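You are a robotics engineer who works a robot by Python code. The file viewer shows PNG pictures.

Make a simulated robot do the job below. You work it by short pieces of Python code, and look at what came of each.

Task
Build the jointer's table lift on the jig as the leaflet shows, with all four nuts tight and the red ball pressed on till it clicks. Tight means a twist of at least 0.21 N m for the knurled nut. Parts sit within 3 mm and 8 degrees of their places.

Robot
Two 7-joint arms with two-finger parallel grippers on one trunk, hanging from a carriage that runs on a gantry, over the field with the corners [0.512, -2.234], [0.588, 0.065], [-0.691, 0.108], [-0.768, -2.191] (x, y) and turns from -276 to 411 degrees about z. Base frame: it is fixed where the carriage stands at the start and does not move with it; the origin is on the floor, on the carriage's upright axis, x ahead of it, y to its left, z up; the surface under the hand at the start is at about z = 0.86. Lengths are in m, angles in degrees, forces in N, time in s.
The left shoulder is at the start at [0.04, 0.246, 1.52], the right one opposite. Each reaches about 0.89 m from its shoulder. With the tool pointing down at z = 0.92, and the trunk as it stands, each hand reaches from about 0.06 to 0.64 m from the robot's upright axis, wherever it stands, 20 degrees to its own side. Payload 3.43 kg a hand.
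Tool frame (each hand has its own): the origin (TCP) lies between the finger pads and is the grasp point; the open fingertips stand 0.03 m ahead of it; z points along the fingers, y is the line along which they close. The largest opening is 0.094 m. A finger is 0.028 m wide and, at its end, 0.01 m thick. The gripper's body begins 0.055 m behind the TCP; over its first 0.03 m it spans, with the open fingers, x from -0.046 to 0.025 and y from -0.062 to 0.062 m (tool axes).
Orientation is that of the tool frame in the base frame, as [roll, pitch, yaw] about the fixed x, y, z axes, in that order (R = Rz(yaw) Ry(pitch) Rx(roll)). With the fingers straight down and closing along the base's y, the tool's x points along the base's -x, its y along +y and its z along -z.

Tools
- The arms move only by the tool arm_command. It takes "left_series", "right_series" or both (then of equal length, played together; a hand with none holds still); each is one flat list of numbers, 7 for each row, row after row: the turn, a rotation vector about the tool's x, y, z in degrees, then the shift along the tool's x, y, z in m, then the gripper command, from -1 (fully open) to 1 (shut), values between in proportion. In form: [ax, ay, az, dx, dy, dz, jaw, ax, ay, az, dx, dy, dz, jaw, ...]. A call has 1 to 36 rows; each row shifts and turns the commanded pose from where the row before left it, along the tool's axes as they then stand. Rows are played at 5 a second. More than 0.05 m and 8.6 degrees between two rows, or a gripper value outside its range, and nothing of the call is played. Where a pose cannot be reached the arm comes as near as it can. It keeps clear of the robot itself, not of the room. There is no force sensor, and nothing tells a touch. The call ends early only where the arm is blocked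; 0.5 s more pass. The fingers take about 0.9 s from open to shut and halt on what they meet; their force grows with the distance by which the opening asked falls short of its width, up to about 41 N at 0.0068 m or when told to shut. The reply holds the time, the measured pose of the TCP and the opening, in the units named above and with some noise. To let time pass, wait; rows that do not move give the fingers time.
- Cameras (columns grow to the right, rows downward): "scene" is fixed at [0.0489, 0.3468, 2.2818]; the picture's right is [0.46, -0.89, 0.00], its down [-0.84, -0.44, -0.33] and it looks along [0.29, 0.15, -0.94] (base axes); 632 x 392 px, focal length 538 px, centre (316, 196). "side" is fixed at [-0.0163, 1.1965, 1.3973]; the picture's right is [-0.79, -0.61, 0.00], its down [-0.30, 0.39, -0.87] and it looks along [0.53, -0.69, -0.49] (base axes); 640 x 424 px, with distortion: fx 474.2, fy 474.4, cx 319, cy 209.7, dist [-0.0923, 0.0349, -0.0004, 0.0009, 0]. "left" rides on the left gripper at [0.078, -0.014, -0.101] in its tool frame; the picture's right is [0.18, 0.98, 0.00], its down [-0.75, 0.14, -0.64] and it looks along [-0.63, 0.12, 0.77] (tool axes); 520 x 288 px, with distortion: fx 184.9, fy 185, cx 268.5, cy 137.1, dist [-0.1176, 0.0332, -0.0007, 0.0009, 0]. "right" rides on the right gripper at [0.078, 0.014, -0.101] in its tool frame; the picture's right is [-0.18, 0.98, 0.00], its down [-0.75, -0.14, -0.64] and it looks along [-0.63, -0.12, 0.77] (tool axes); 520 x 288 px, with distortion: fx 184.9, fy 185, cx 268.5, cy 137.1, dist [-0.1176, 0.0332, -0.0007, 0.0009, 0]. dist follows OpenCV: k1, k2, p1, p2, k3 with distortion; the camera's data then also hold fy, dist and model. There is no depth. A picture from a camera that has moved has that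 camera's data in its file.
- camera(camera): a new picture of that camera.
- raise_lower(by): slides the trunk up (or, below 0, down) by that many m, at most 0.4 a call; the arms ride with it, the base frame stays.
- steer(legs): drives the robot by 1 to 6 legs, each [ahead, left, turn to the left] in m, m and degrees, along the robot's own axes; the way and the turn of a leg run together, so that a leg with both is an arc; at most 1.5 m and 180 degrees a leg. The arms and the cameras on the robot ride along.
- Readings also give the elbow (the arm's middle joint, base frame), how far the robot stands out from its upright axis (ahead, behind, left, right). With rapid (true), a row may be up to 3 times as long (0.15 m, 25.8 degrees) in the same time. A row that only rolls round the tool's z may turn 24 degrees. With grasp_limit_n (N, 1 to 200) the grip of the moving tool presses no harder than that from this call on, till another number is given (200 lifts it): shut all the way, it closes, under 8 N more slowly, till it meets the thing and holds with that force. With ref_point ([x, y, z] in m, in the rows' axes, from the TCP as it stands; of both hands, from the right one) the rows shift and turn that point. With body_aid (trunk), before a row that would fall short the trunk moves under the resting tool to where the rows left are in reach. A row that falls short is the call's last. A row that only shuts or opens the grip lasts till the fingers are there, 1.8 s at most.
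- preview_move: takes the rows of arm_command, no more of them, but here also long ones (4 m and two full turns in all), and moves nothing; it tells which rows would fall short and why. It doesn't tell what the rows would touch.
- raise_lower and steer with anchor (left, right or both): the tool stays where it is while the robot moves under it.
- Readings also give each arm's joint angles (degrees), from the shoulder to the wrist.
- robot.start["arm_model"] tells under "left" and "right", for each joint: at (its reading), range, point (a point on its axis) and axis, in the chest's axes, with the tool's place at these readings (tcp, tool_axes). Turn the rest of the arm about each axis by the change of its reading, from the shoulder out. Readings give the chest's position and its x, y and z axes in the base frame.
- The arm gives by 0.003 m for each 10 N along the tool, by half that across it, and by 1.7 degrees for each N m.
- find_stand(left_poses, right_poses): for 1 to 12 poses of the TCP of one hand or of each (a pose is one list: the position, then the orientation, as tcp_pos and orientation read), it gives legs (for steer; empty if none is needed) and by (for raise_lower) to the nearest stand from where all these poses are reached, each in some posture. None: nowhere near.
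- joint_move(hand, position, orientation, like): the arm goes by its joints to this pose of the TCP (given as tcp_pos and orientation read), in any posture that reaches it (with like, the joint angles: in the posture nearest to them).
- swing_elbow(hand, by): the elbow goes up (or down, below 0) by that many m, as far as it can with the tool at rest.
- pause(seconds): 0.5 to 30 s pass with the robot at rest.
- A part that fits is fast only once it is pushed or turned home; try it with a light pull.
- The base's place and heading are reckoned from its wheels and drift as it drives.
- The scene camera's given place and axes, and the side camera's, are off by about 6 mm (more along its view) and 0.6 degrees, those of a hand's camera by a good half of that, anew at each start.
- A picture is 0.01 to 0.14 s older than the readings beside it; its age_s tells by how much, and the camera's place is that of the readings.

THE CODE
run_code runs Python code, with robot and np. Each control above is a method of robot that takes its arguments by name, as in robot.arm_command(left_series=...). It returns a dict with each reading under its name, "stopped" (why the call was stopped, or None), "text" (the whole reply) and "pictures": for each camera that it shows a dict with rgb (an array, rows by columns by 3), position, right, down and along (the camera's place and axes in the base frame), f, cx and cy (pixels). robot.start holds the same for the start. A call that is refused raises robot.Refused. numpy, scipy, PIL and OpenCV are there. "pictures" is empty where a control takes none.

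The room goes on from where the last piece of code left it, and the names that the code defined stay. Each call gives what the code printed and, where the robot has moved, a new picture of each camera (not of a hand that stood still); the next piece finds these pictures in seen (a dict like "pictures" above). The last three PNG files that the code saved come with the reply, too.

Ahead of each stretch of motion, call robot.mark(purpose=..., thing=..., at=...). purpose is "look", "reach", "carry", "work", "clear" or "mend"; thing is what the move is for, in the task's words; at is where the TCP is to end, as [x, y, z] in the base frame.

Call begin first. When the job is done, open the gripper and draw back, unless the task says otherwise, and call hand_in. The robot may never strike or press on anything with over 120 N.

Request:
begin()

```text
The code runs in /workdir/runs/start0.
time: 0.0
left_tcp_pos: [0.3249, 0.4233, 1.1354]
left_orientation: [-180.0, 0.0, 180.0]
left_gripper_width: 0.0942
left_joint angles: [27.6, 81.1, -45.3, 118.7, -78.4, -15.2, 122.5]
left_elbow: [0.0926, 0.5756, 1.4665]
right_tcp_pos: [0.5037, 0.0063, 1.1585]
right_orientation: [-180.0, 0.0, -180.0]
right_gripper_width: 0.0937
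right_joint angles: [26.1, -10.2, -31.1, 85.7, 13.1, -113.7, 20.1]
right_elbow: [0.2092, -0.1678, 1.2361]
trunk travel left (down, up): [-0.753, 0.028]
robot x, y, heading: [0.001, 0.0011, 0.3]
stands out: [0.553, 0.094, 0.652, 0.313]
chest position: [0.0, 0.0003, 1.5202]
chest axes: [[1.0, 0.0, 0.0], [0.0, 1.0, 0.0], [0.0, 0.0, 1.0]]
at 0 s; pictures: scene, right, left, side
```

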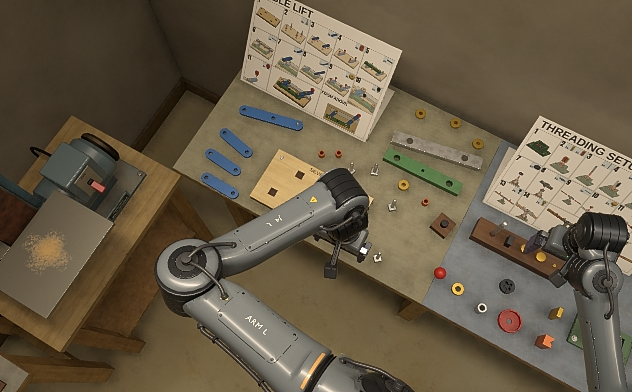

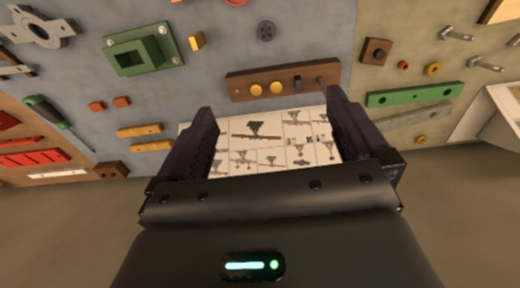

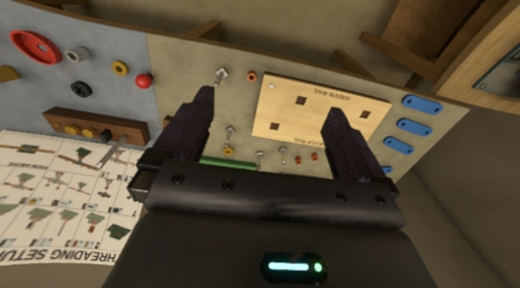

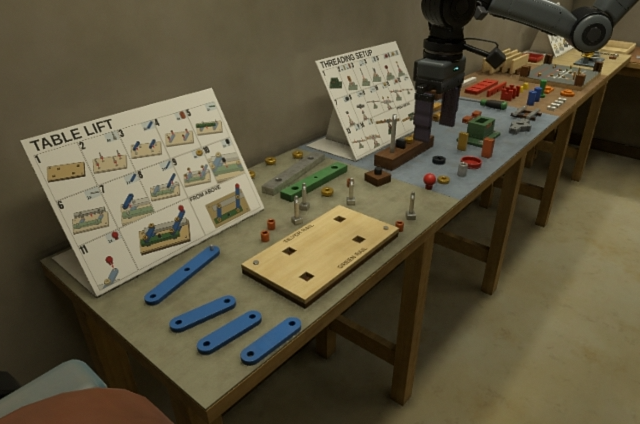

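```python
from PIL import Image
import cv2, json, os
print(os.getcwd(), os.listdir('.'))
P=robot.start['pictures']
for k,v in P.items():
    print(k,{a:(b if a!='rgb' else b.shape) for a,b in v.items()})
print({k:v for k,v in robot.start.items() if k not in('pictures','text')})
def crop(img,box,s,name):
    x0,y0,x1,y1=box
    im=Image.fromarray(np.asarray(img).astype(np.uint8)[y0:y1,x0:x1]).resize((int((x1-x0)*s),int((y1-y0)*s)),Image.LANCZOS); im.save(name)
crop(P['side']['rgb'],(10,80,280,305),5,'a.png')
crop(P['scene']['rgb'],(230,0,410,145),7,'b.png')
crop(P['scene']['rgb'],(170,80,530,330),4,'c.png')
```

```text
/workdir/runs/start0 ['now.json', '.link', '.new', '.mark', '.shown', 'printed.txt', 'pics']
scene {'position': array([0.0489, 0.3468, 2.2818]), 'right': array([ 0.4625, -0.8866,  0.    ]), 'down': array([-0.8371, -0.4367, -0.3293]), 'along': array([ 0.292 ,  0.1523, -0.9442]), 'f': 538.5, 'cx': 316.0, 'cy': 196.0, 'age_s': 0.109, 'rgb': (392, 632, 3)}
right {'position': array([0.4264, 0.0217, 1.2577]), 'right': array([ 0.1846,  0.9828, -0.0015]), 'down': array([ 0.7541, -0.1407,  0.6415]), 'along': array([ 0.6303, -0.1196, -0.7671]), 'f': 184.9, 'cx': 268.5, 'cy': 137.1, 'fy': 185.0, 'dist': array([-0.1176,  0.0332, -0.0007,  0.0009,  0.    ]), 'model': 'radial', 'age_s': 0.11, 'rgb': (288, 520, 3)}
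left {'position': array([0.2482, 0.4102, 1.2364]), 'right': array([-1.835e-01,  9.831e-01, -1.000e-04]), 'down': array([0.7534, 0.1408, 0.6423]), 'along': array([ 0.6314,  0.1178, -0.7665]), 'f': 184.9, 'cx': 268.5, 'cy': 137.1, 'fy': 185.0, 'dist': array([-0.1176,  0.0332, -0.0007,  0.0009,  0.    ]), 'model': 'radial', 'age_s': 0.115, 'rgb': (288, 520, 3)}
side {'position': array([-0.0163,  1.1965,  1.3973]), 'right': array([-0.7913, -0.6114,  0.    ]), 'down': array([-0.2987,  0.3866, -0.8725]), 'along': array([ 0.5335, -0.6905, -0.4886]), 'f': 474.2, 'cx': 319.0, 'cy': 209.7, 'fy': 474.4, 'dist': array([-0.0923,  0.0349, -0.0004,  0.0009,  0.    ]), 'model': 'radial', 'age_s': 0.13, 'rgb': (424, 640, 3)}
{'stopped': None, 'time': 0.0, 'left_tcp_pos': [0.3249, 0.4233, 1.1354], 'left_orientation': [-180.0, 0.0, 180.0], 'left_gripper_width': 0.0942, 'left_joint angles': [27.6, 81.1, -45.3, 118.7, -78.4, -15.2, 122.5], 'left_elbow': [0.0926, 0.5756, 1.4665], 'right_tcp_pos': [0.5037, 0.0063, 1.1585], 'right_orientation': [-180.0, 0.0, -180.0], 'right_gripper_width': 0.0937, 'right_joint angles': [26.1, -10.2, -31.1, 85.7, 13.1, -113.7, 20.1], 'right_elbow': [0.2092, -0.1678, 1.2361], 'trunk travel left (down, up)': [-0.753, 0.028], 'robot x, y, heading': [0.001, 0.0011, 0.3], 'stands out': [0.553, 0.094, 0.652, 0.313], 'chest position': [0.0, 0.0003, 1.5202], 'chest axes': [[1.0, 0.0, 0.0], [0.0, 1.0, 0.0], [0.0, 0.0, 1.0]], 'arm_model': {'left': {'at': [27.6, 81.14, -45.25, 118.75, -78.4, -15.21, 122.48], 'range': [[-66.0, 170.0], [-23.0, 147.0], [-147.0, 147.0], [2.0, 144.0], [-84.0, 84.0], [-115.0, 115.0], [-172.0, 172.0]], 'point': [[0.04, 0.1732, 0.0], [0.04, 0.2462, 0.0], [0.0473, 0.3466, -0.0139], [0.0939, 0.5775, -0.0555], [0.3359, 0.4413, -0.1185], [0.3249, 0.424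, -0.1939], [0.3249, 0.424, -0.2489]], 'axis': [[0.0, -1.0, 0.0], [0.8862, 0.0, 0.4633], [-0.0714, -0.9881, 0.1366], [-0.3071, -0.1085, -0.9455], [-0.519, -0.8136, 0.262], [-0.8431, 0.5377, -0.0005], [-0.0006, -0.0001, 1.0]], 'slides': [False, False, False, False, False, False, False], 'tcp': [0.325, 0.424, -0.3839], 'tool_axes': [[-1.0, 0.0008, -0.0006], [0.0008, 1.0, 0.0001], [0.0006, 0.0001, -1.0]]}, 'right': {'at': [26.14, -10.21, -31.09, 85.66, 13.13, -113.69, 20.14], 'range': [[-66.0, 170.0], [-23.0, 147.0], [-147.0, 147.0], [2.0, 144.0], [-84.0, 84.0], [-115.0, 115.0], [-172.0, 172.0]], 'point': [[0.04, -0.1732, 0.0], [0.04, -0.2462, 0.0], [0.0841, -0.2282, -0.0898], [0.2097, -0.1702, -0.2849], [0.4363, -0.0187, -0.2028], [0.5035, 0.006, -0.1714], [0.5035, 0.006, -0.2264]], 'axis': [[0.0, -1.0, 0.0], [-0.8977, 0.0, -0.4406], [0.4336, 0.1773, -0.8835], [0.5304, -0.8428, 0.0912], [0.3773, 0.1384, -0.9157], [0.3442, -0.9389, -0.0001], [0.0, 0.0001, -1.0]], 'slides': [False, False, False, False, False, False, False], 'tcp': [0.5035, 0.006, -0.3614], 'tool_axes': [[-1.0, 0.0001, 0.0], [0.0001, 1.0, 0.0001], [0.0, 0.0001, -1.0]]}}}
at 0 s; pictures: a.png, b.png, c.png
```

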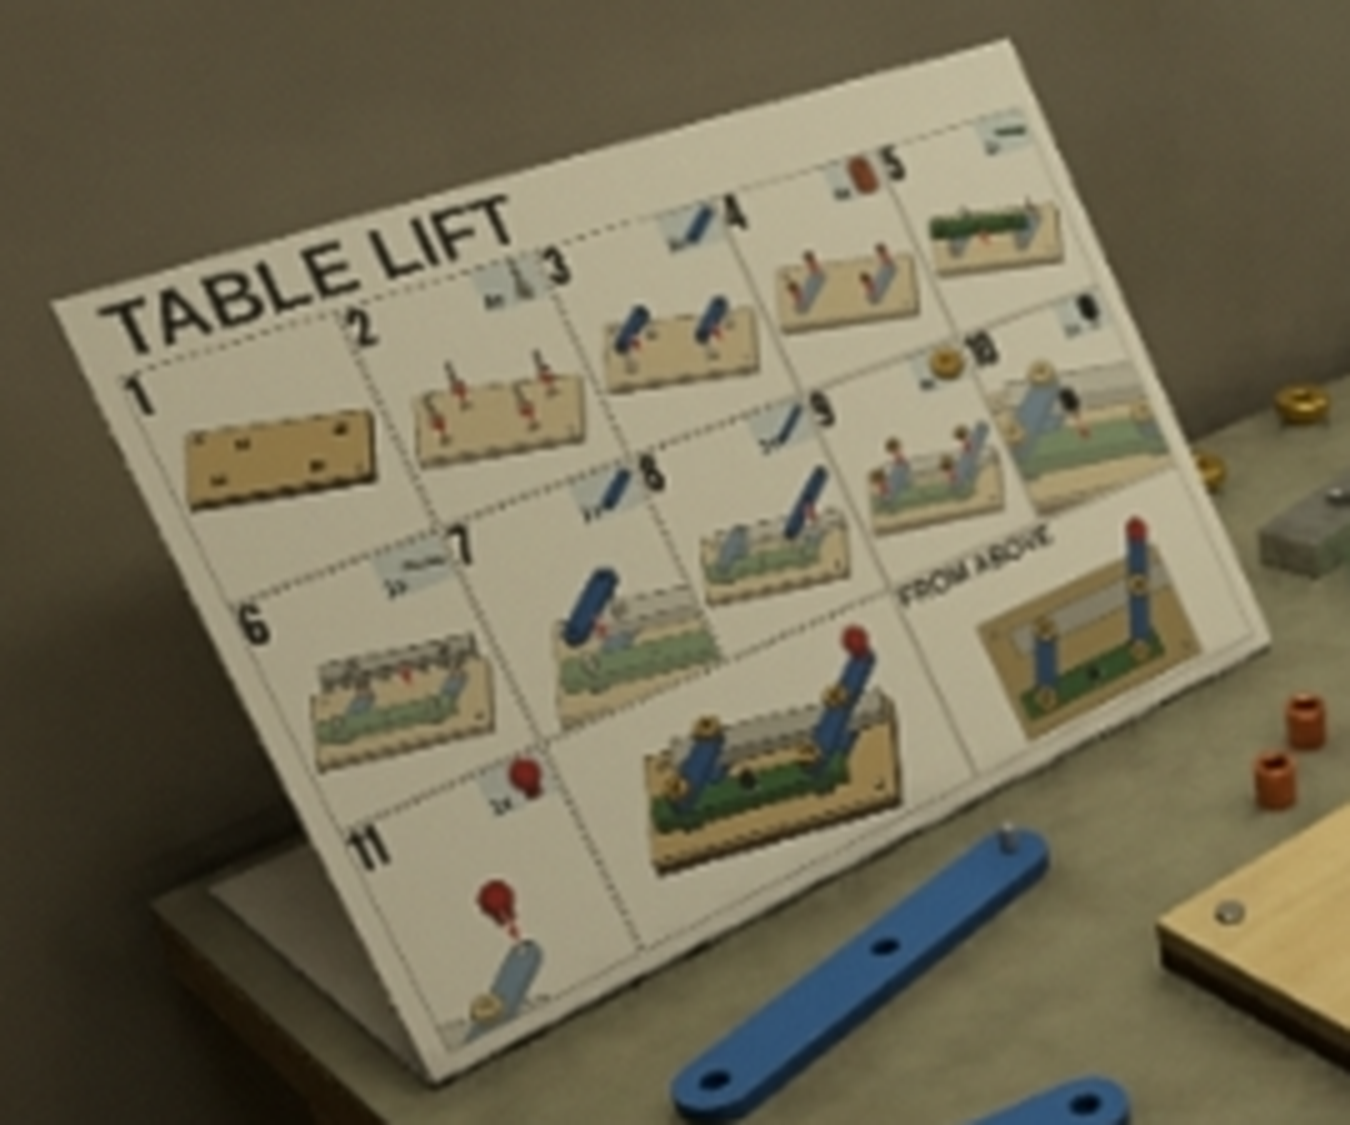

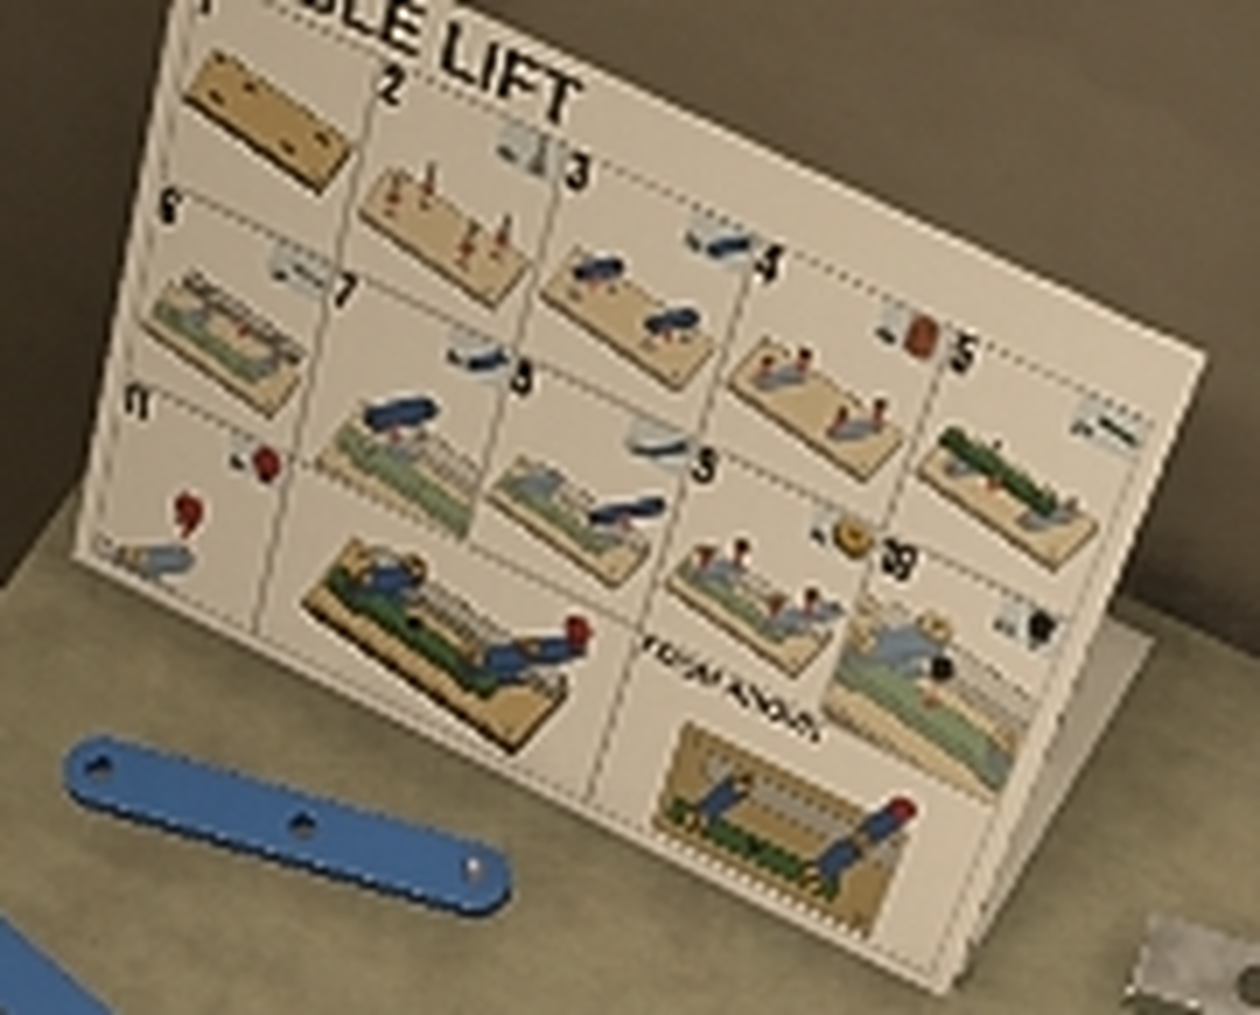

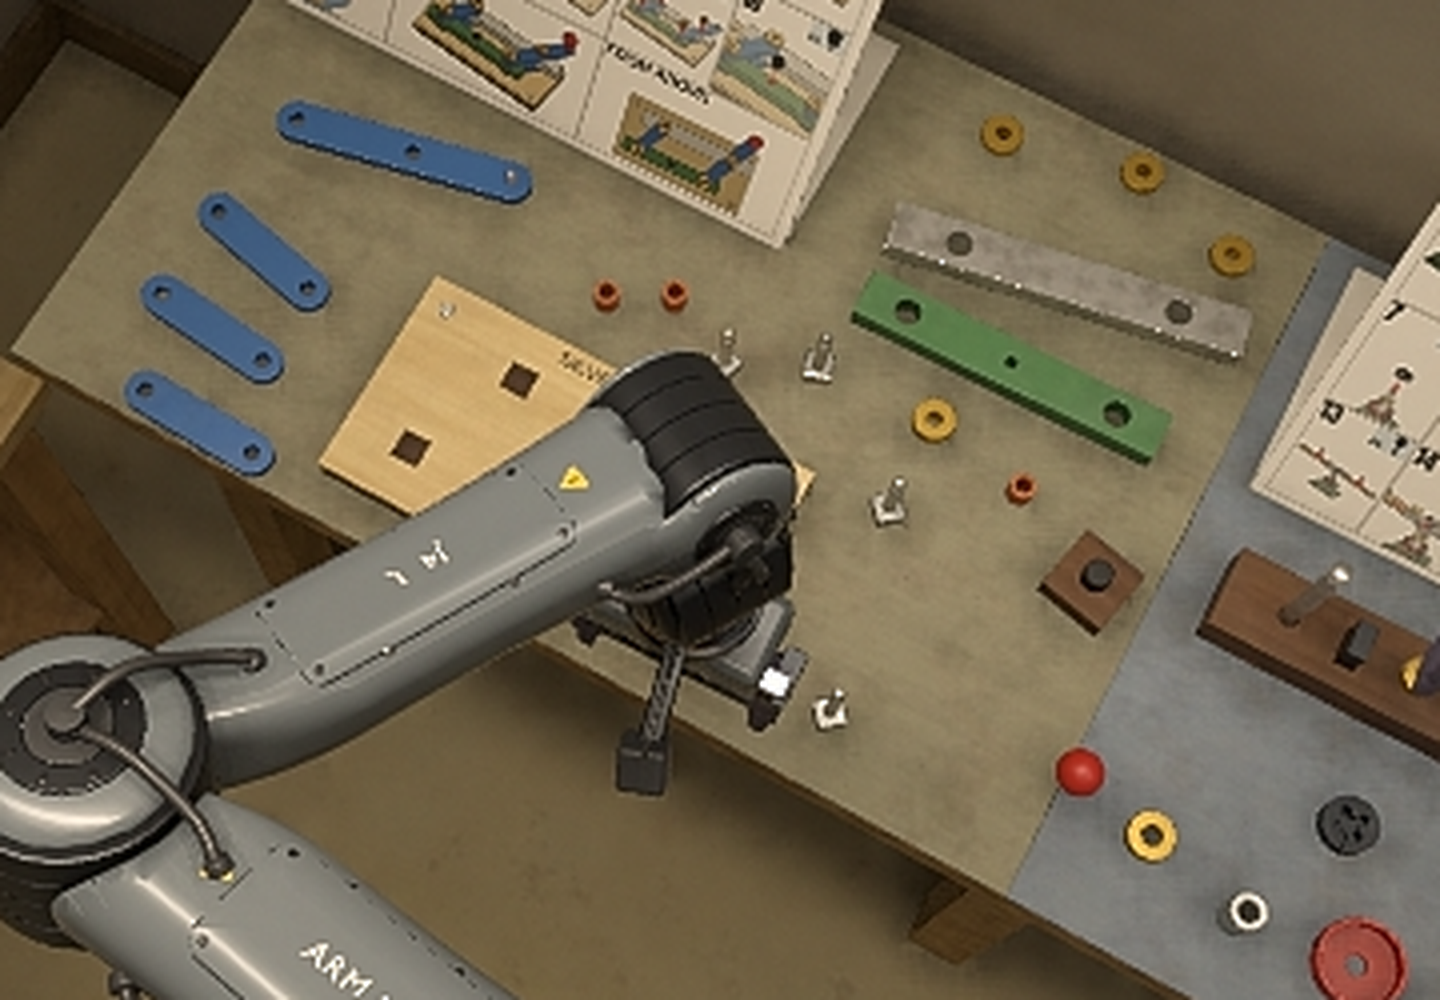

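```python
def grab(cam,n=8):
    ims=[];p=None
    for i in range(n):
        r=robot.camera(camera=cam); p=r['pictures'][cam]; ims.append(np.asarray(p['rgb']).astype(np.float32))
    p=dict(p); p['rgb']=np.mean(ims,0); p['ims']=ims
    return p
S0={c:grab(c,10) for c in ['scene','side','left','right']}
print([np.std(np.array(S0[c]['ims']),0).mean() for c in S0])
def crop(img,box,s,name,gamma=1.0):
    x0,y0,x1,y1=box
    a=np.asarray(img).astype(np.float32)[y0:y1,x0:x1]
    a=cv2.resize(a,None,fx=s,fy=s,interpolation=cv2.INTER_CUBIC)
    a=255*(np.clip(a,0,255)/255)**gamma
    Image.fromarray(a.astype(np.uint8)).save(name)
crop(S0['side']['rgb'],(225,120,465,320),6,'a.png',0.8)
crop(S0['left']['rgb'],(100,40,460,200),4,'b.png',0.8)
crop(S0['right']['rgb'],(320,0,520,170),6,'c.png',0.8)
```

```text
[np.float32(0.7061007), np.float32(0.70585215), np.float32(3.4189043), np.float32(4.213394)]
at 0 s; pictures: a.png, b.png, c.png
```

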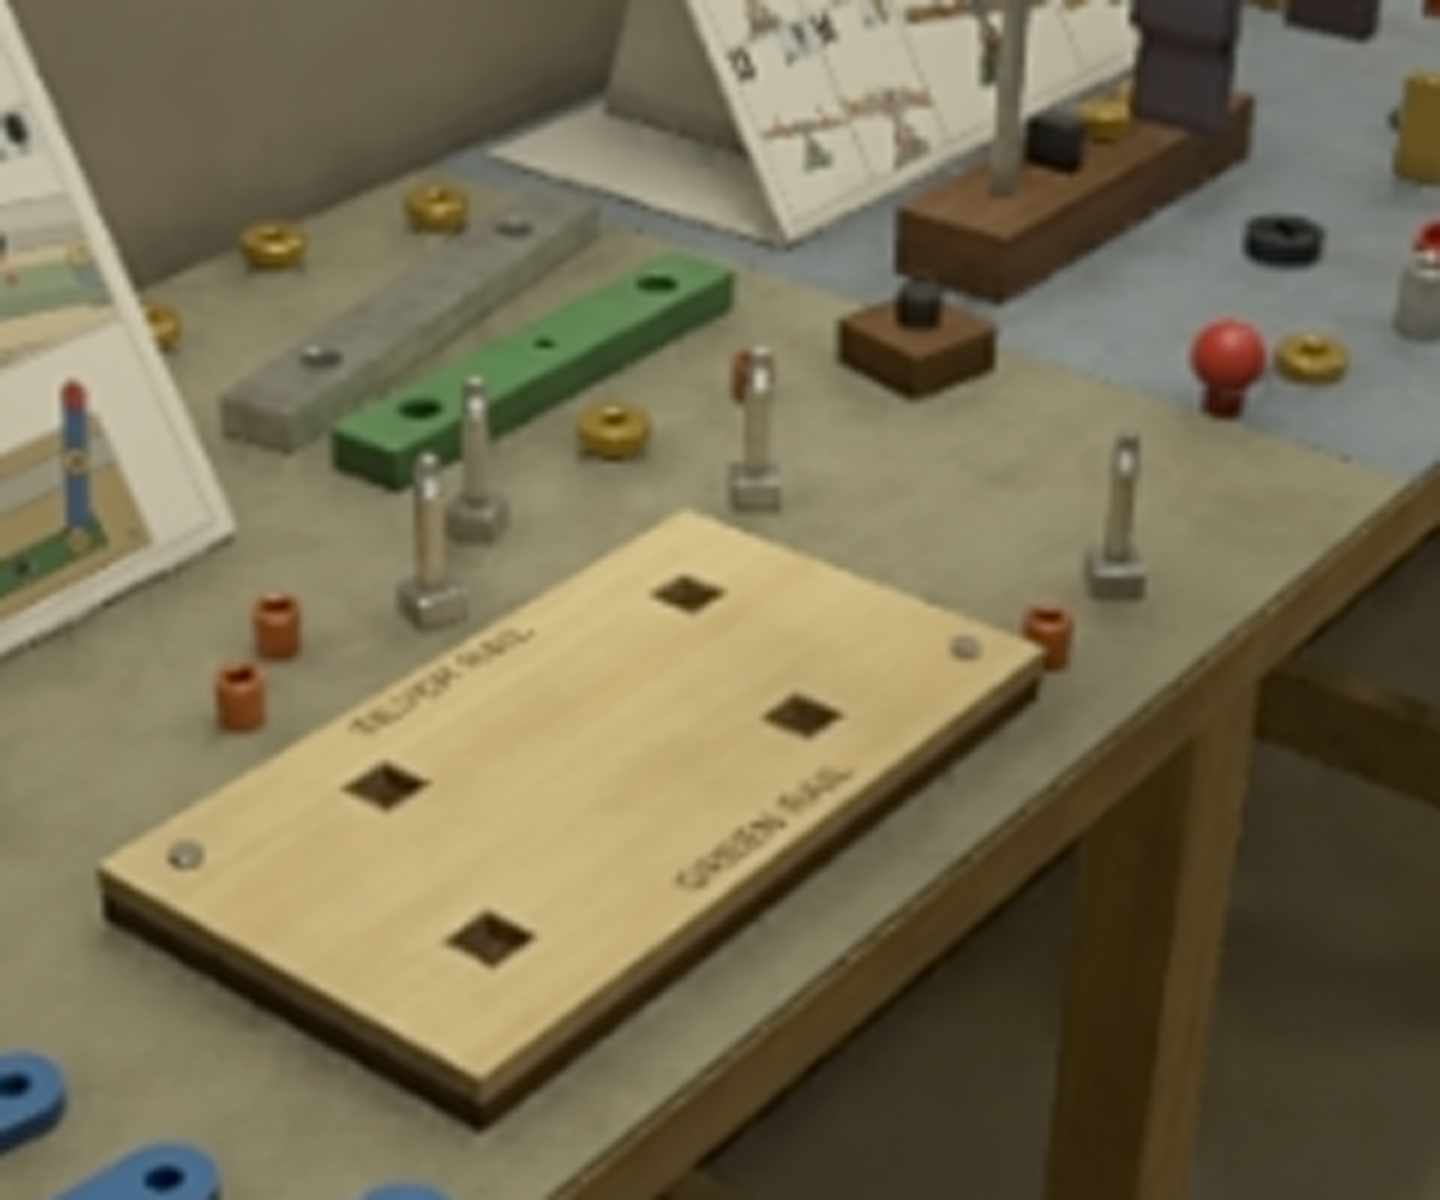

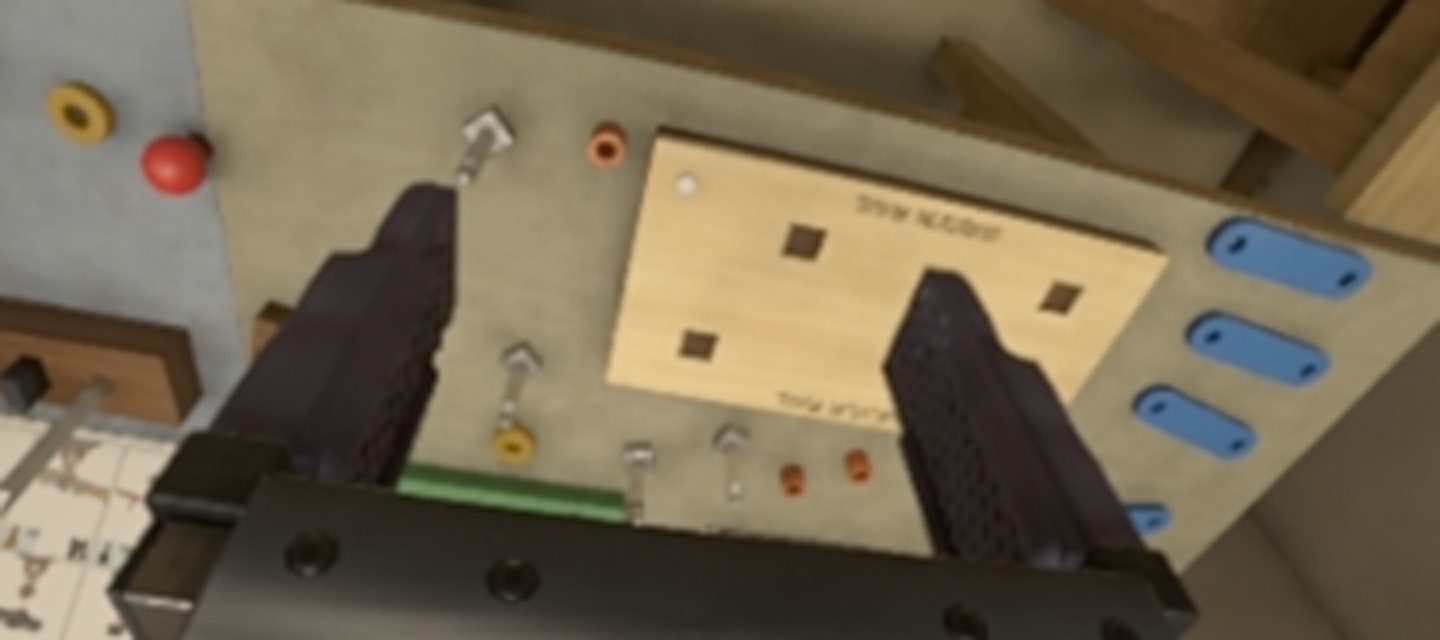

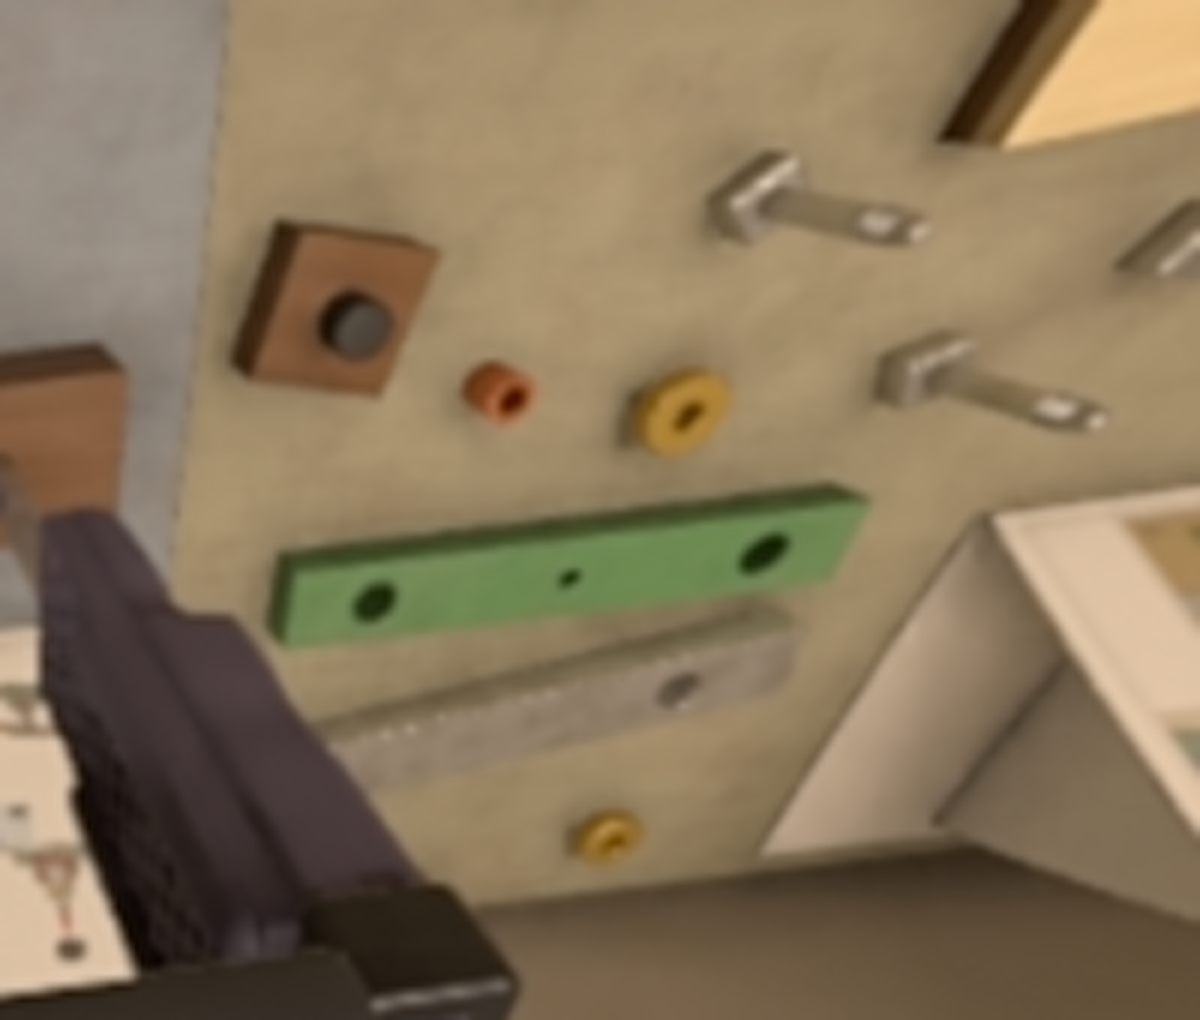

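```python
from scipy.spatial.transform import Rotation as Rot
from scipy.optimize import least_squares
def camK(p):
    K=np.array([[p['f'],0,p['cx']],[0,p.get('fy',p['f']),p['cy']],[0,0,1.]])
    d=np.array(p.get('dist',np.zeros(5)),float)
    R=np.array([p['right'],p['down'],p['along']],float)
    U,_,Vt=np.linalg.svd(R); R=U@Vt
    return K,d,R,np.array(p['position'],float)
def proj(p,X):
    K,d,R,c=camK(p); X=np.atleast_2d(np.asarray(X,float))
    Y=(X-c)@R.T; x=Y[:,0]/Y[:,2]; y=Y[:,1]/Y[:,2]; r2=x*x+y*y
    k=1+d[0]*r2+d[1]*r2**2+d[4]*r2**3
    xd=x*k+2*d[2]*x*y+d[3]*(r2+2*x*x); yd=y*k+d[2]*(r2+2*y*y)+2*d[3]*x*y
    return np.stack([K[0,0]*xd+K[0,2],K[1,1]*yd+K[1,2]],1)
def ray(p,uv):
    K,d,R,c=camK(p); uv=np.atleast_2d(np.asarray(uv,float))
    n=cv2.undistortPointsIter(uv.reshape(-1,1,2),K,d,None,None,(3,100,1e-10)).reshape(-1,2)
    v=np.c_[n,np.ones(len(n))]@R
    return c,v/np.linalg.norm(v,axis=1,keepdims=True)
def onz(p,uv,z):
    c,v=ray(p,uv); return c+v*((z-c[2])/v[:,2])[:,None]
def tri(obs):
    A=np.zeros((3,3));b=np.zeros(3)
    for p,uv in obs:
        c,v=ray(p,uv); v=v[0]; M=np.eye(3)-np.outer(v,v); A+=M; b+=M@c
    X=np.linalg.solve(A,b)
    return X,[np.round(proj(p,X)[0]-uv,1) for p,uv in obs]
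np.set_printoptions(precision=4,suppress=True,linewidth=160)
# leaflet rectification
def rect(img,quad,W=1500,H=1060):
    M=cv2.getPerspectiveTransform(np.float32([[0,0],[W,0],[W,H],[0,H]]),np.float32(quad))
    return cv2.warpPerspective(img.astype(np.float32),M,(W,H),flags=cv2.INTER_CUBIC|cv2.WARP_INVERSE_MAP)
q=np.array([[52,300],[1007,38],[1270,642],[432,1085]])/5+[10,80]-0.4
a=rect(S0['side']['rgb'],q); Image.fromarray(np.clip(a*1.3,0,255).astype(np.uint8)).save('a.png')
BL=np.array([72,555])/7+[230,0]-.43; BR=np.array([945,993])/7+[230,0]-.43; TR=np.array([1207,355])/7+[230,0]-.43
for n,u,v in [('BL',q[3],BL),('BR',q[2],BR),('TR',q[1],TR)]:
    print(n,tri([(S0['side'],u),(S0['scene'],v)]))
XBL=tri([(S0['side'],q[3]),(S0['scene'],BL)])[0];XBR=tri([(S0['side'],q[2]),(S0['scene'],BR)])[0];XTR=tri([(S0['side'],q[1]),(S0['scene'],TR)])[0]
TL=proj(S0['scene'],XBL+XTR-XBR)[0]
a=rect(S0['scene']['rgb'],[TL,TR,BR,BL]); Image.fromarray(np.clip(a*1.1,0,255).astype(np.uint8)).save('b.png')
```

```text
BL (array([0.6983, 0.9389, 0.8688]), [array([-7.8, -3.1]), array([1.2, 4.8])])
BR (array([0.6846, 0.5205, 0.869 ]), [array([-5.5, -2.5]), array([0.2, 4.9])])
TR (array([0.8358, 0.5124, 1.1269]), [array([-5.3, -2.9]), array([0.9, 5.3])])
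at 0 s; pictures: a.png, b.png
```

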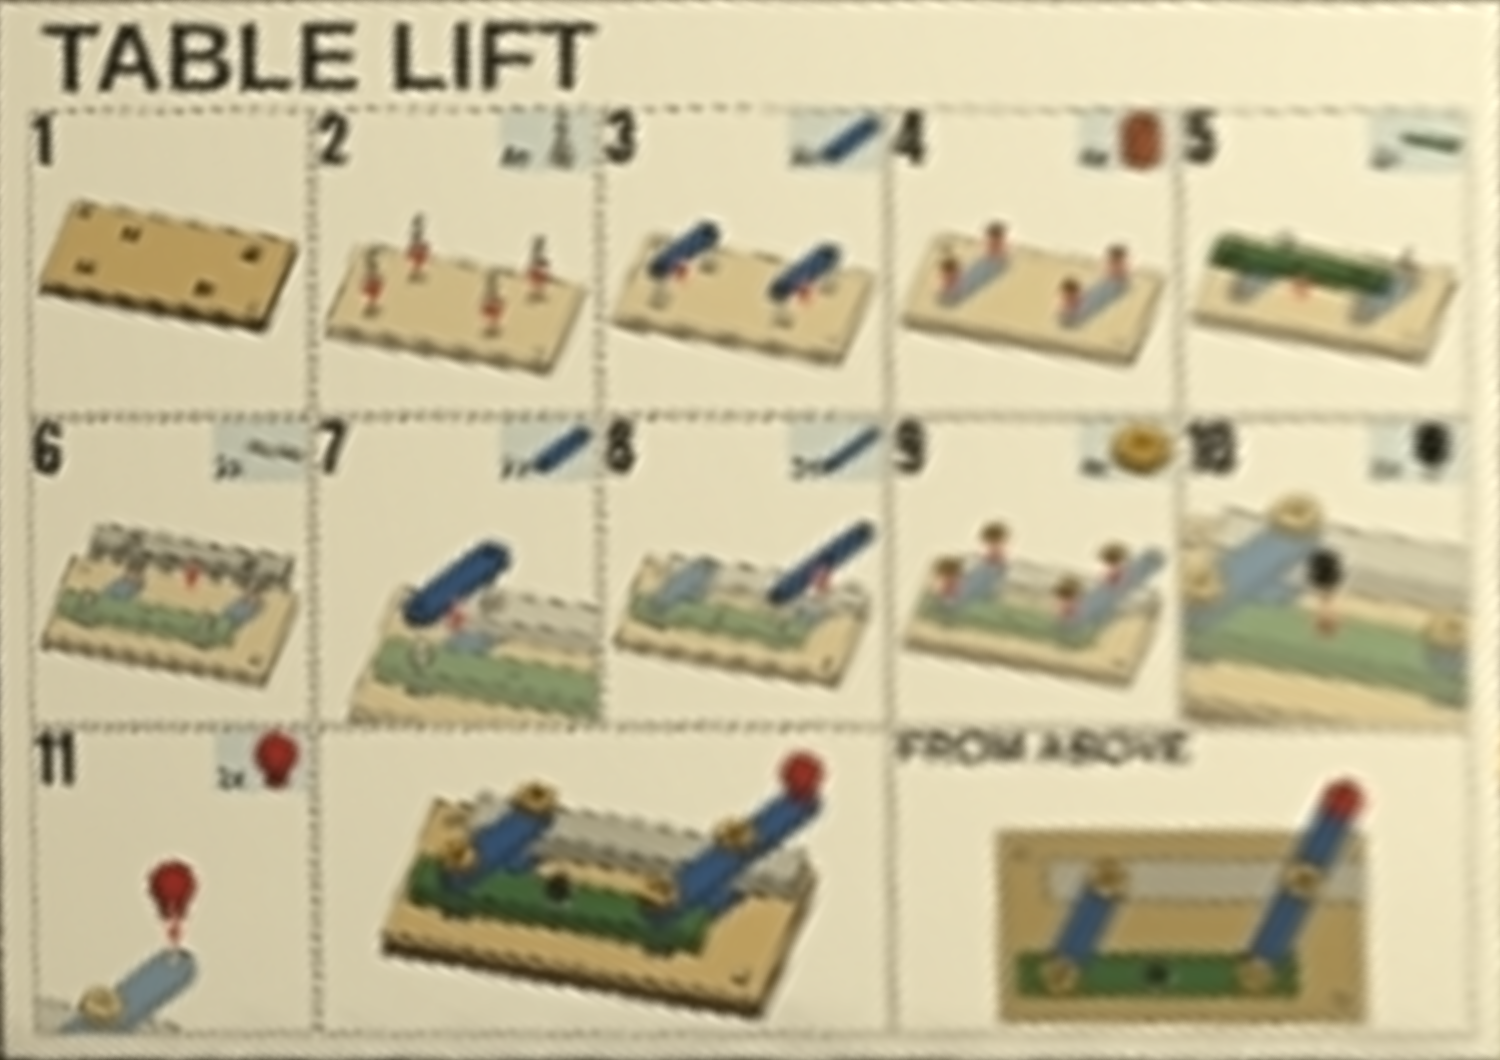

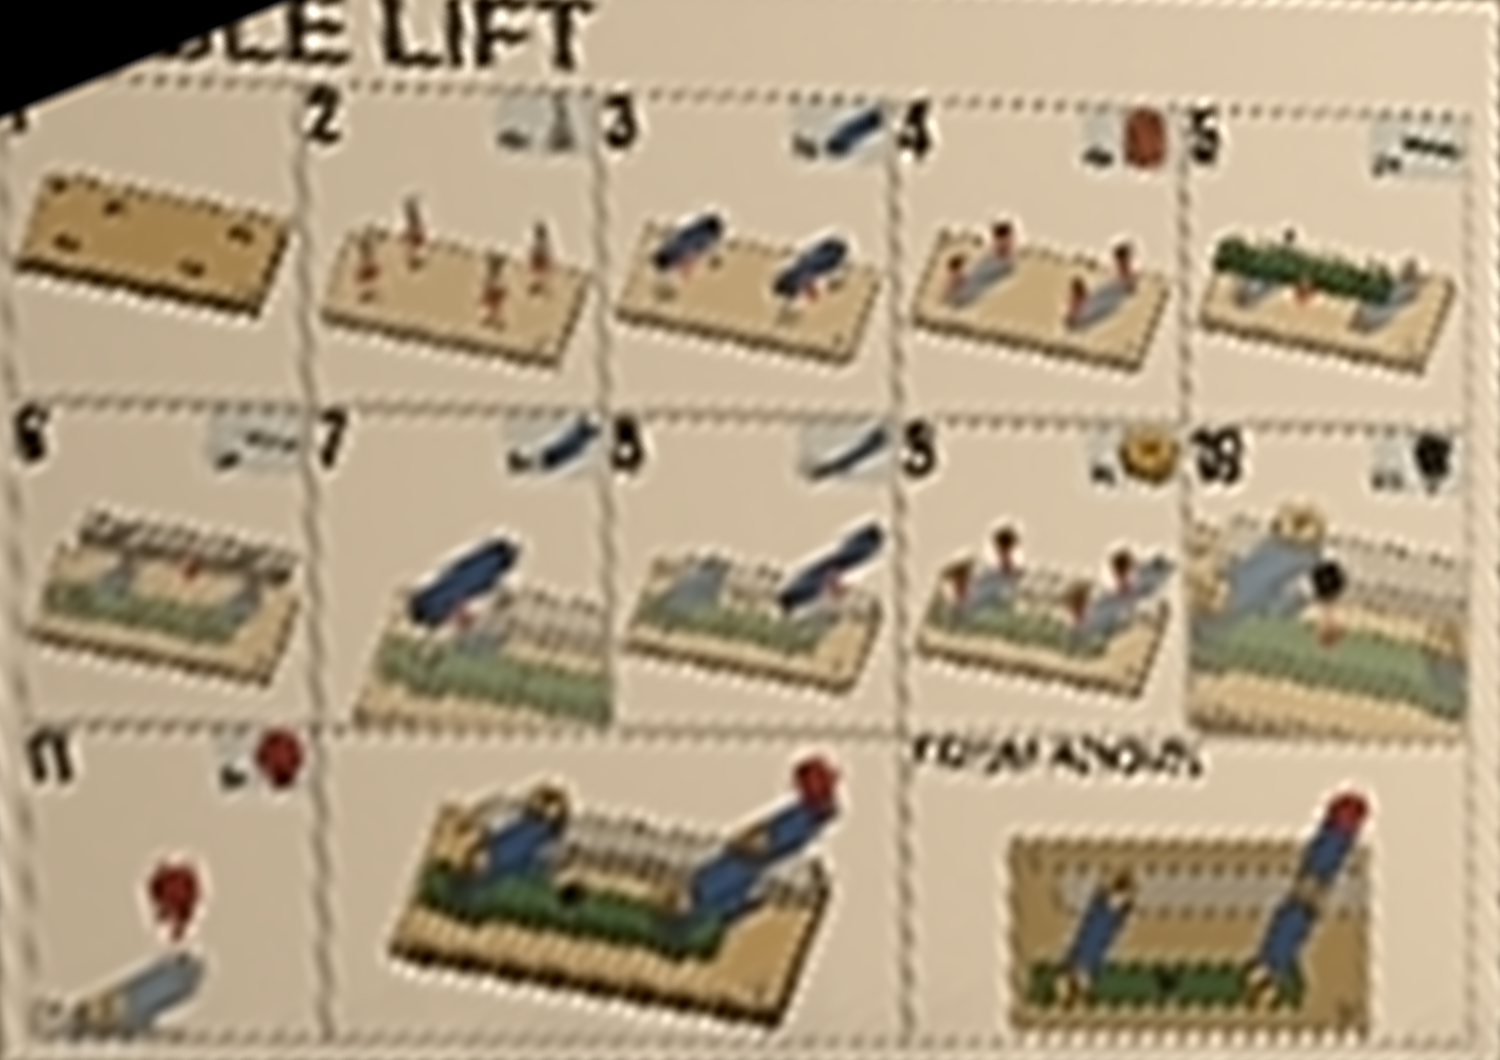

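```python
def uc(pts,x0,y0,s): return {k:((np.array(v,float)+0.5)/s-0.5+[x0,y0]) for k,v in pts.items()}
O={}
O['side']=uc(dict(cBL=(100,868),cBR=(686,508),cFR=(1047,652),cFL=(482,1083),pBL=(387,787),pBR=(688,594),pFR=(803,716),pFL=(490,938),sBL=(185,854),sFR=(964,647),
 gL=(421,407),gC=(544,344),gR=(656,284),vL=(321,356),vR=(514,228),u1=(241,673),u2=(277,603),u4=(1049,614),n4=(614,415),n2=(273,236),n3=(437,198),ball=(1228,356),pin=(919,290),
 b1=(428,457),b2=(475,380),b3=(761,350),b4=(1128,439)),225,120,6)
O['side'].update(uc(dict(lvA=(714,1080),lvB=(885,946),l3a=(1085,1104),LBL=(432,1085),LBR=(1270,642),LTR=(1007,38)),10,80,5))
O['left']=uc(dict(cFR=(658,137),cFL=(1168,260),cBR=(608,380),pFR=(803,242),pFL=(1061,297),pBR=(698,345),sFR=(686,184),u4=(606,149),u2=(794,485),u1=(860,472),n4=(513,446),ball=(174,164),
 l1a=(1237,245),l1b=(1348,278),l2a=(1212,337),l2b=(1308,370),l3a=(1158,407),l3b=(1238,442),b4=(463,181),b1=(736,493)),100,40,4)
O['right']=uc(dict(pin=(357,326),u3=(513,399),n4=(688,414),gR=(375,601),gC=(569,578),gL=(764,553),vL=(680,687),n1=(612,840),cBR=(1003,146),b3=(922,231),b2=(1099,418),LBR=(993,517)),320,0,6)
O['scene']=uc(dict(cBL=(437,277),cFL=(320,462),cBR=(815,472),pBL=(518,380),pFL=(410,448),sBL=(447,309),u1=(607,291),u2=(675,290),u3=(1023,484),n1=(1003,132),n2=(1143,171),n3=(1233,254),n4=(935,418),
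 gL=(907,311),gC=(1011,362),gR=(1116,414),vL=(958,243),vR=(1178,312),pin=(1099,573),ball=(1080,771),l1b=(145,389),l1a=(252,452),l2b=(162,292),l2a=(262,359),l3b=(218,211),l3a=(308,288),lvA=(296,118),lvB=(413,152),
 b1=(729,332),b2=(826,337),b3=(899,481),b4=(839,692)),170,80,4)
O['scene'].update(uc(dict(LBL=(72,555),LBR=(945,993),LTR=(1207,355)),230,0,7))
def adj(p,d):
    q=dict(p); K,dd,R,c=camK(p); R2=R@Rot.from_rotvec(d[:3]).as_matrix().T
    q['right'],q['down'],q['along']=R2; q['position']=c+d[3:6]; return q
names=sorted({k for c in O for k in O[c] if sum(k in O[e] for e in O)>=2})
X0=np.array([tri([(S0[c],O[c][k]) for c in O if k in O[c]])[0] for k in names])
cams=list(O)
sig={'scene':(0.6,0.007),'side':(0.6,0.007),'left':(0.35,0.003),'right':(0.35,0.003)}
def res(x):
    r=[];X=x[24:].reshape(-1,3)
    for i,c in enumerate(cams):
        d=x[6*i:6*i+6]; q=adj(S0[c],d)
        ks=[k for k in O[c] if k in names]
        r+=list(((proj(q,X[[names.index(k) for k in ks]])-np.array([O[c][k] for k in ks]))/0.3).ravel())
        r+=list(d[:3]/np.radians(sig[c][0]))+list(d[3:]/sig[c][1])
    for g in (['cBL','cBR','cFL','cFR','pBL','pBR','pFL','pFR'],['l1a','l1b','l2a','l2b','l3a','l3b','lvA','lvB'],['gL','gC','gR','vL','vR'],['b1','b2','b3','b4'],['u1','u2','u3','u4'],['n1','n2','n3','n4']):
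        z=X[[names.index(k) for k in g],2]; r+=list((z-z.mean())/0.0002)
    return np.array(r)
s=least_squares(res,np.r_[np.zeros(24),X0.ravel()],loss='soft_l1',x_scale=0.01)
print(np.sqrt(np.mean(s.fun**2)))
for i,c in enumerate(cams): print(c,np.degrees(s.x[6*i:6*i+3]),s.x[6*i+3:6*i+6])
W0=dict(zip(names,s.x[24:].reshape(-1,3)))
for k in names: print(k,W0[k])
C0={c:adj(S0[c],s.x[6*i:6*i+6]) for i,c in enumerate(cams)}
for a,b in [('pFL','pFR'),('pBL','pBR'),('pFL','pBL'),('pFR','pBR'),('gL','gR'),('vL','vR'),('l1a','l1b'),('l2a','l2b'),('l3a','l3b'),('lvA','lvB'),('cFL','cFR'),('cFL','cBL')]:
    d=W0[b]-W0[a]; print(a,b,np.linalg.norm(d).round(4),np.degrees(np.arctan2(d[1],d[0])).round(1))
```

```text
0.7176912775406384
side [ 0.122  -0.0622  0.1834] [0.0069 0.0049 0.0034]
left [ 0.0267 -0.4603 -0.0901] [-0.005  -0.0018 -0.0006]
right [-0.1778 -0.4154  0.1362] [ 0.0006  0.0015 -0.0001]
scene [-0.2903  0.701  -0.1204] [ 0.0102 -0.0033  0.0006]
LBL [0.7033 0.9371 0.8607]
LBR [0.6905 0.5159 0.8614]
LTR [0.8421 0.5092 1.1213]
b1 [0.5914 0.5118 0.9222]
b2 [0.6191 0.4514 0.9221]
b3 [0.5478 0.364  0.9222]
b4 [0.4004 0.3387 0.9221]
ball [0.4351 0.1758 0.8821]
cBL [0.5514 0.7201 0.8774]
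cBR [0.5431 0.4192 0.8774]
cFL [0.393  0.725  0.8774]
cFR [0.3819 0.4249 0.8774]
gC [0.6803 0.3324 0.876 ]
gL [0.6818 0.4125 0.876 ]
gR [0.6788 0.2523 0.8759]
l1a [0.3805 0.7729 0.8663]
l1b [0.3859 0.8631 0.8663]
l2a [0.444  0.8014 0.8663]
l2b [0.4551 0.891  0.8663]
l3a [0.506  0.8006 0.8663]
l3b [0.5274 0.8876 0.8663]
lvA [0.6187 0.8743 0.8663]
lvB [0.6343 0.7854 0.8663]
n1 [0.8438 0.41   0.8703]
n2 [0.8624 0.3078 0.8703]
n3 [0.8312 0.2251 0.8703]
n4 [0.6199 0.3623 0.8704]
pBL [0.5092 0.6317 0.8774]
pBR [0.5051 0.4703 0.8774]
pFL [0.431  0.6744 0.8775]
pFR [0.4261 0.5128 0.8774]
pin [0.562  0.2182 0.8911]
sBL [0.5328 0.701  0.8796]
sFR [0.4043 0.4433 0.8789]
u1 [0.5977 0.6076 0.8756]
u2 [0.6203 0.565  0.8756]
u3 [0.6017 0.2886 0.8756]
u4 [0.3943 0.4001 0.8756]
vL [0.7458 0.4026 0.876 ]
vR [0.7688 0.243  0.876 ]
pFL pFR 0.1616 -91.7
pBL pBR 0.1614 -91.5
pFL pBL 0.0891 -28.6
pFR pBR 0.0897 -28.3
gL gR 0.1603 -91.1
vL vR 0.1612 -81.8
l1a l1b 0.0903 86.6
l2a l2b 0.0902 82.9
l3a l3b 0.0895 76.2
lvA lvB 0.0903 -80.0
cFL cFR 0.3003 -92.1
cFL cBL 0.1585 -1.8
at 0 s; pictures: none, as the robot has not moved
```

```python
for i in range(4):
    r=robot.camera(camera='left'); p=r['pictures']['left']
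    print(p['position'],p['along'],p['right'],{k:v for k,v in r.items() if k not in('pictures','text')})
print(r['text'])
print(open('now.json').read()[:1500])
print(os.listdir('pics')[:10])
def Rdown(yaw): return Rot.from_euler('xyz',[180,0,yaw],degrees=True).as_matrix()
AM=robot.start['arm_model']
def fk(q,hand='left',full=False):
    m=AM[hand]; R=np.eye(3); t=np.zeros(3); pts=[]
    for i in range(7):
        a=np.array(m['axis'][i]); a=a/np.linalg.norm(a); p=np.array(m['point'][i])
        pts.append(R@p+t)
        Ri=Rot.from_rotvec(a*np.radians(q[i]-m['at'][i])).as_matrix()
        t=t+R@(p-Ri@p); R=R@Ri
    T=R@np.array(m['tcp'])+t; RR=R@np.array(m['tool_axes']).T
    return (T,RR,pts) if full else (T,RR)
poses=[[0.63,0.83,0.89,180,0,100],[0.383,0.818,0.89,180,0,87],[0.862,0.308,0.89,180,0,180],[0.435,0.176,0.9,180,0,180],[0.431,0.674,0.92,180,0,180],[0.426,0.513,0.92,180,0,180],[0.4,0.34,0.91,180,0,180],[0.757,0.32,0.89,180,0,98],[0.63,0.83,0.98,180,0,100]]
print(robot.find_stand(left_poses=poses)['text'])
```

```text
[0.2482 0.4102 1.2364] [ 0.6314  0.1178 -0.7665] [-0.1835  0.9831 -0.0001] {'stopped': None, 'taken': ''}
[0.2482 0.4102 1.2364] [ 0.6314  0.1178 -0.7665] [-0.1835  0.9831 -0.0001] {'stopped': None, 'taken': ''}
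[0.2482 0.4102 1.2364] [ 0.6314  0.1178 -0.7665] [-0.1835  0.9831 -0.0001] {'stopped': None, 'taken': ''}
[0.2482 0.4102 1.2364] [ 0.6314  0.1178 -0.7665] [-0.1835  0.9831 -0.0001] {'stopped': None, 'taken': ''}
taken
{"scene": "pics/001_scene", "right": "pics/001_right", "left": "pics/001_left", "side": "pics/001_side"}
['001_scene.png', '001_right.png', '012_side.png', '025_left.png', '019_side.png', '014_side.png', '044_left.png', '024_left.png', '043_left.json', '009_scene.png']
legs: [[0.3724, 0.0724, 0.0]]
by: -0.1
at 0 s; pictures: scene, side
```

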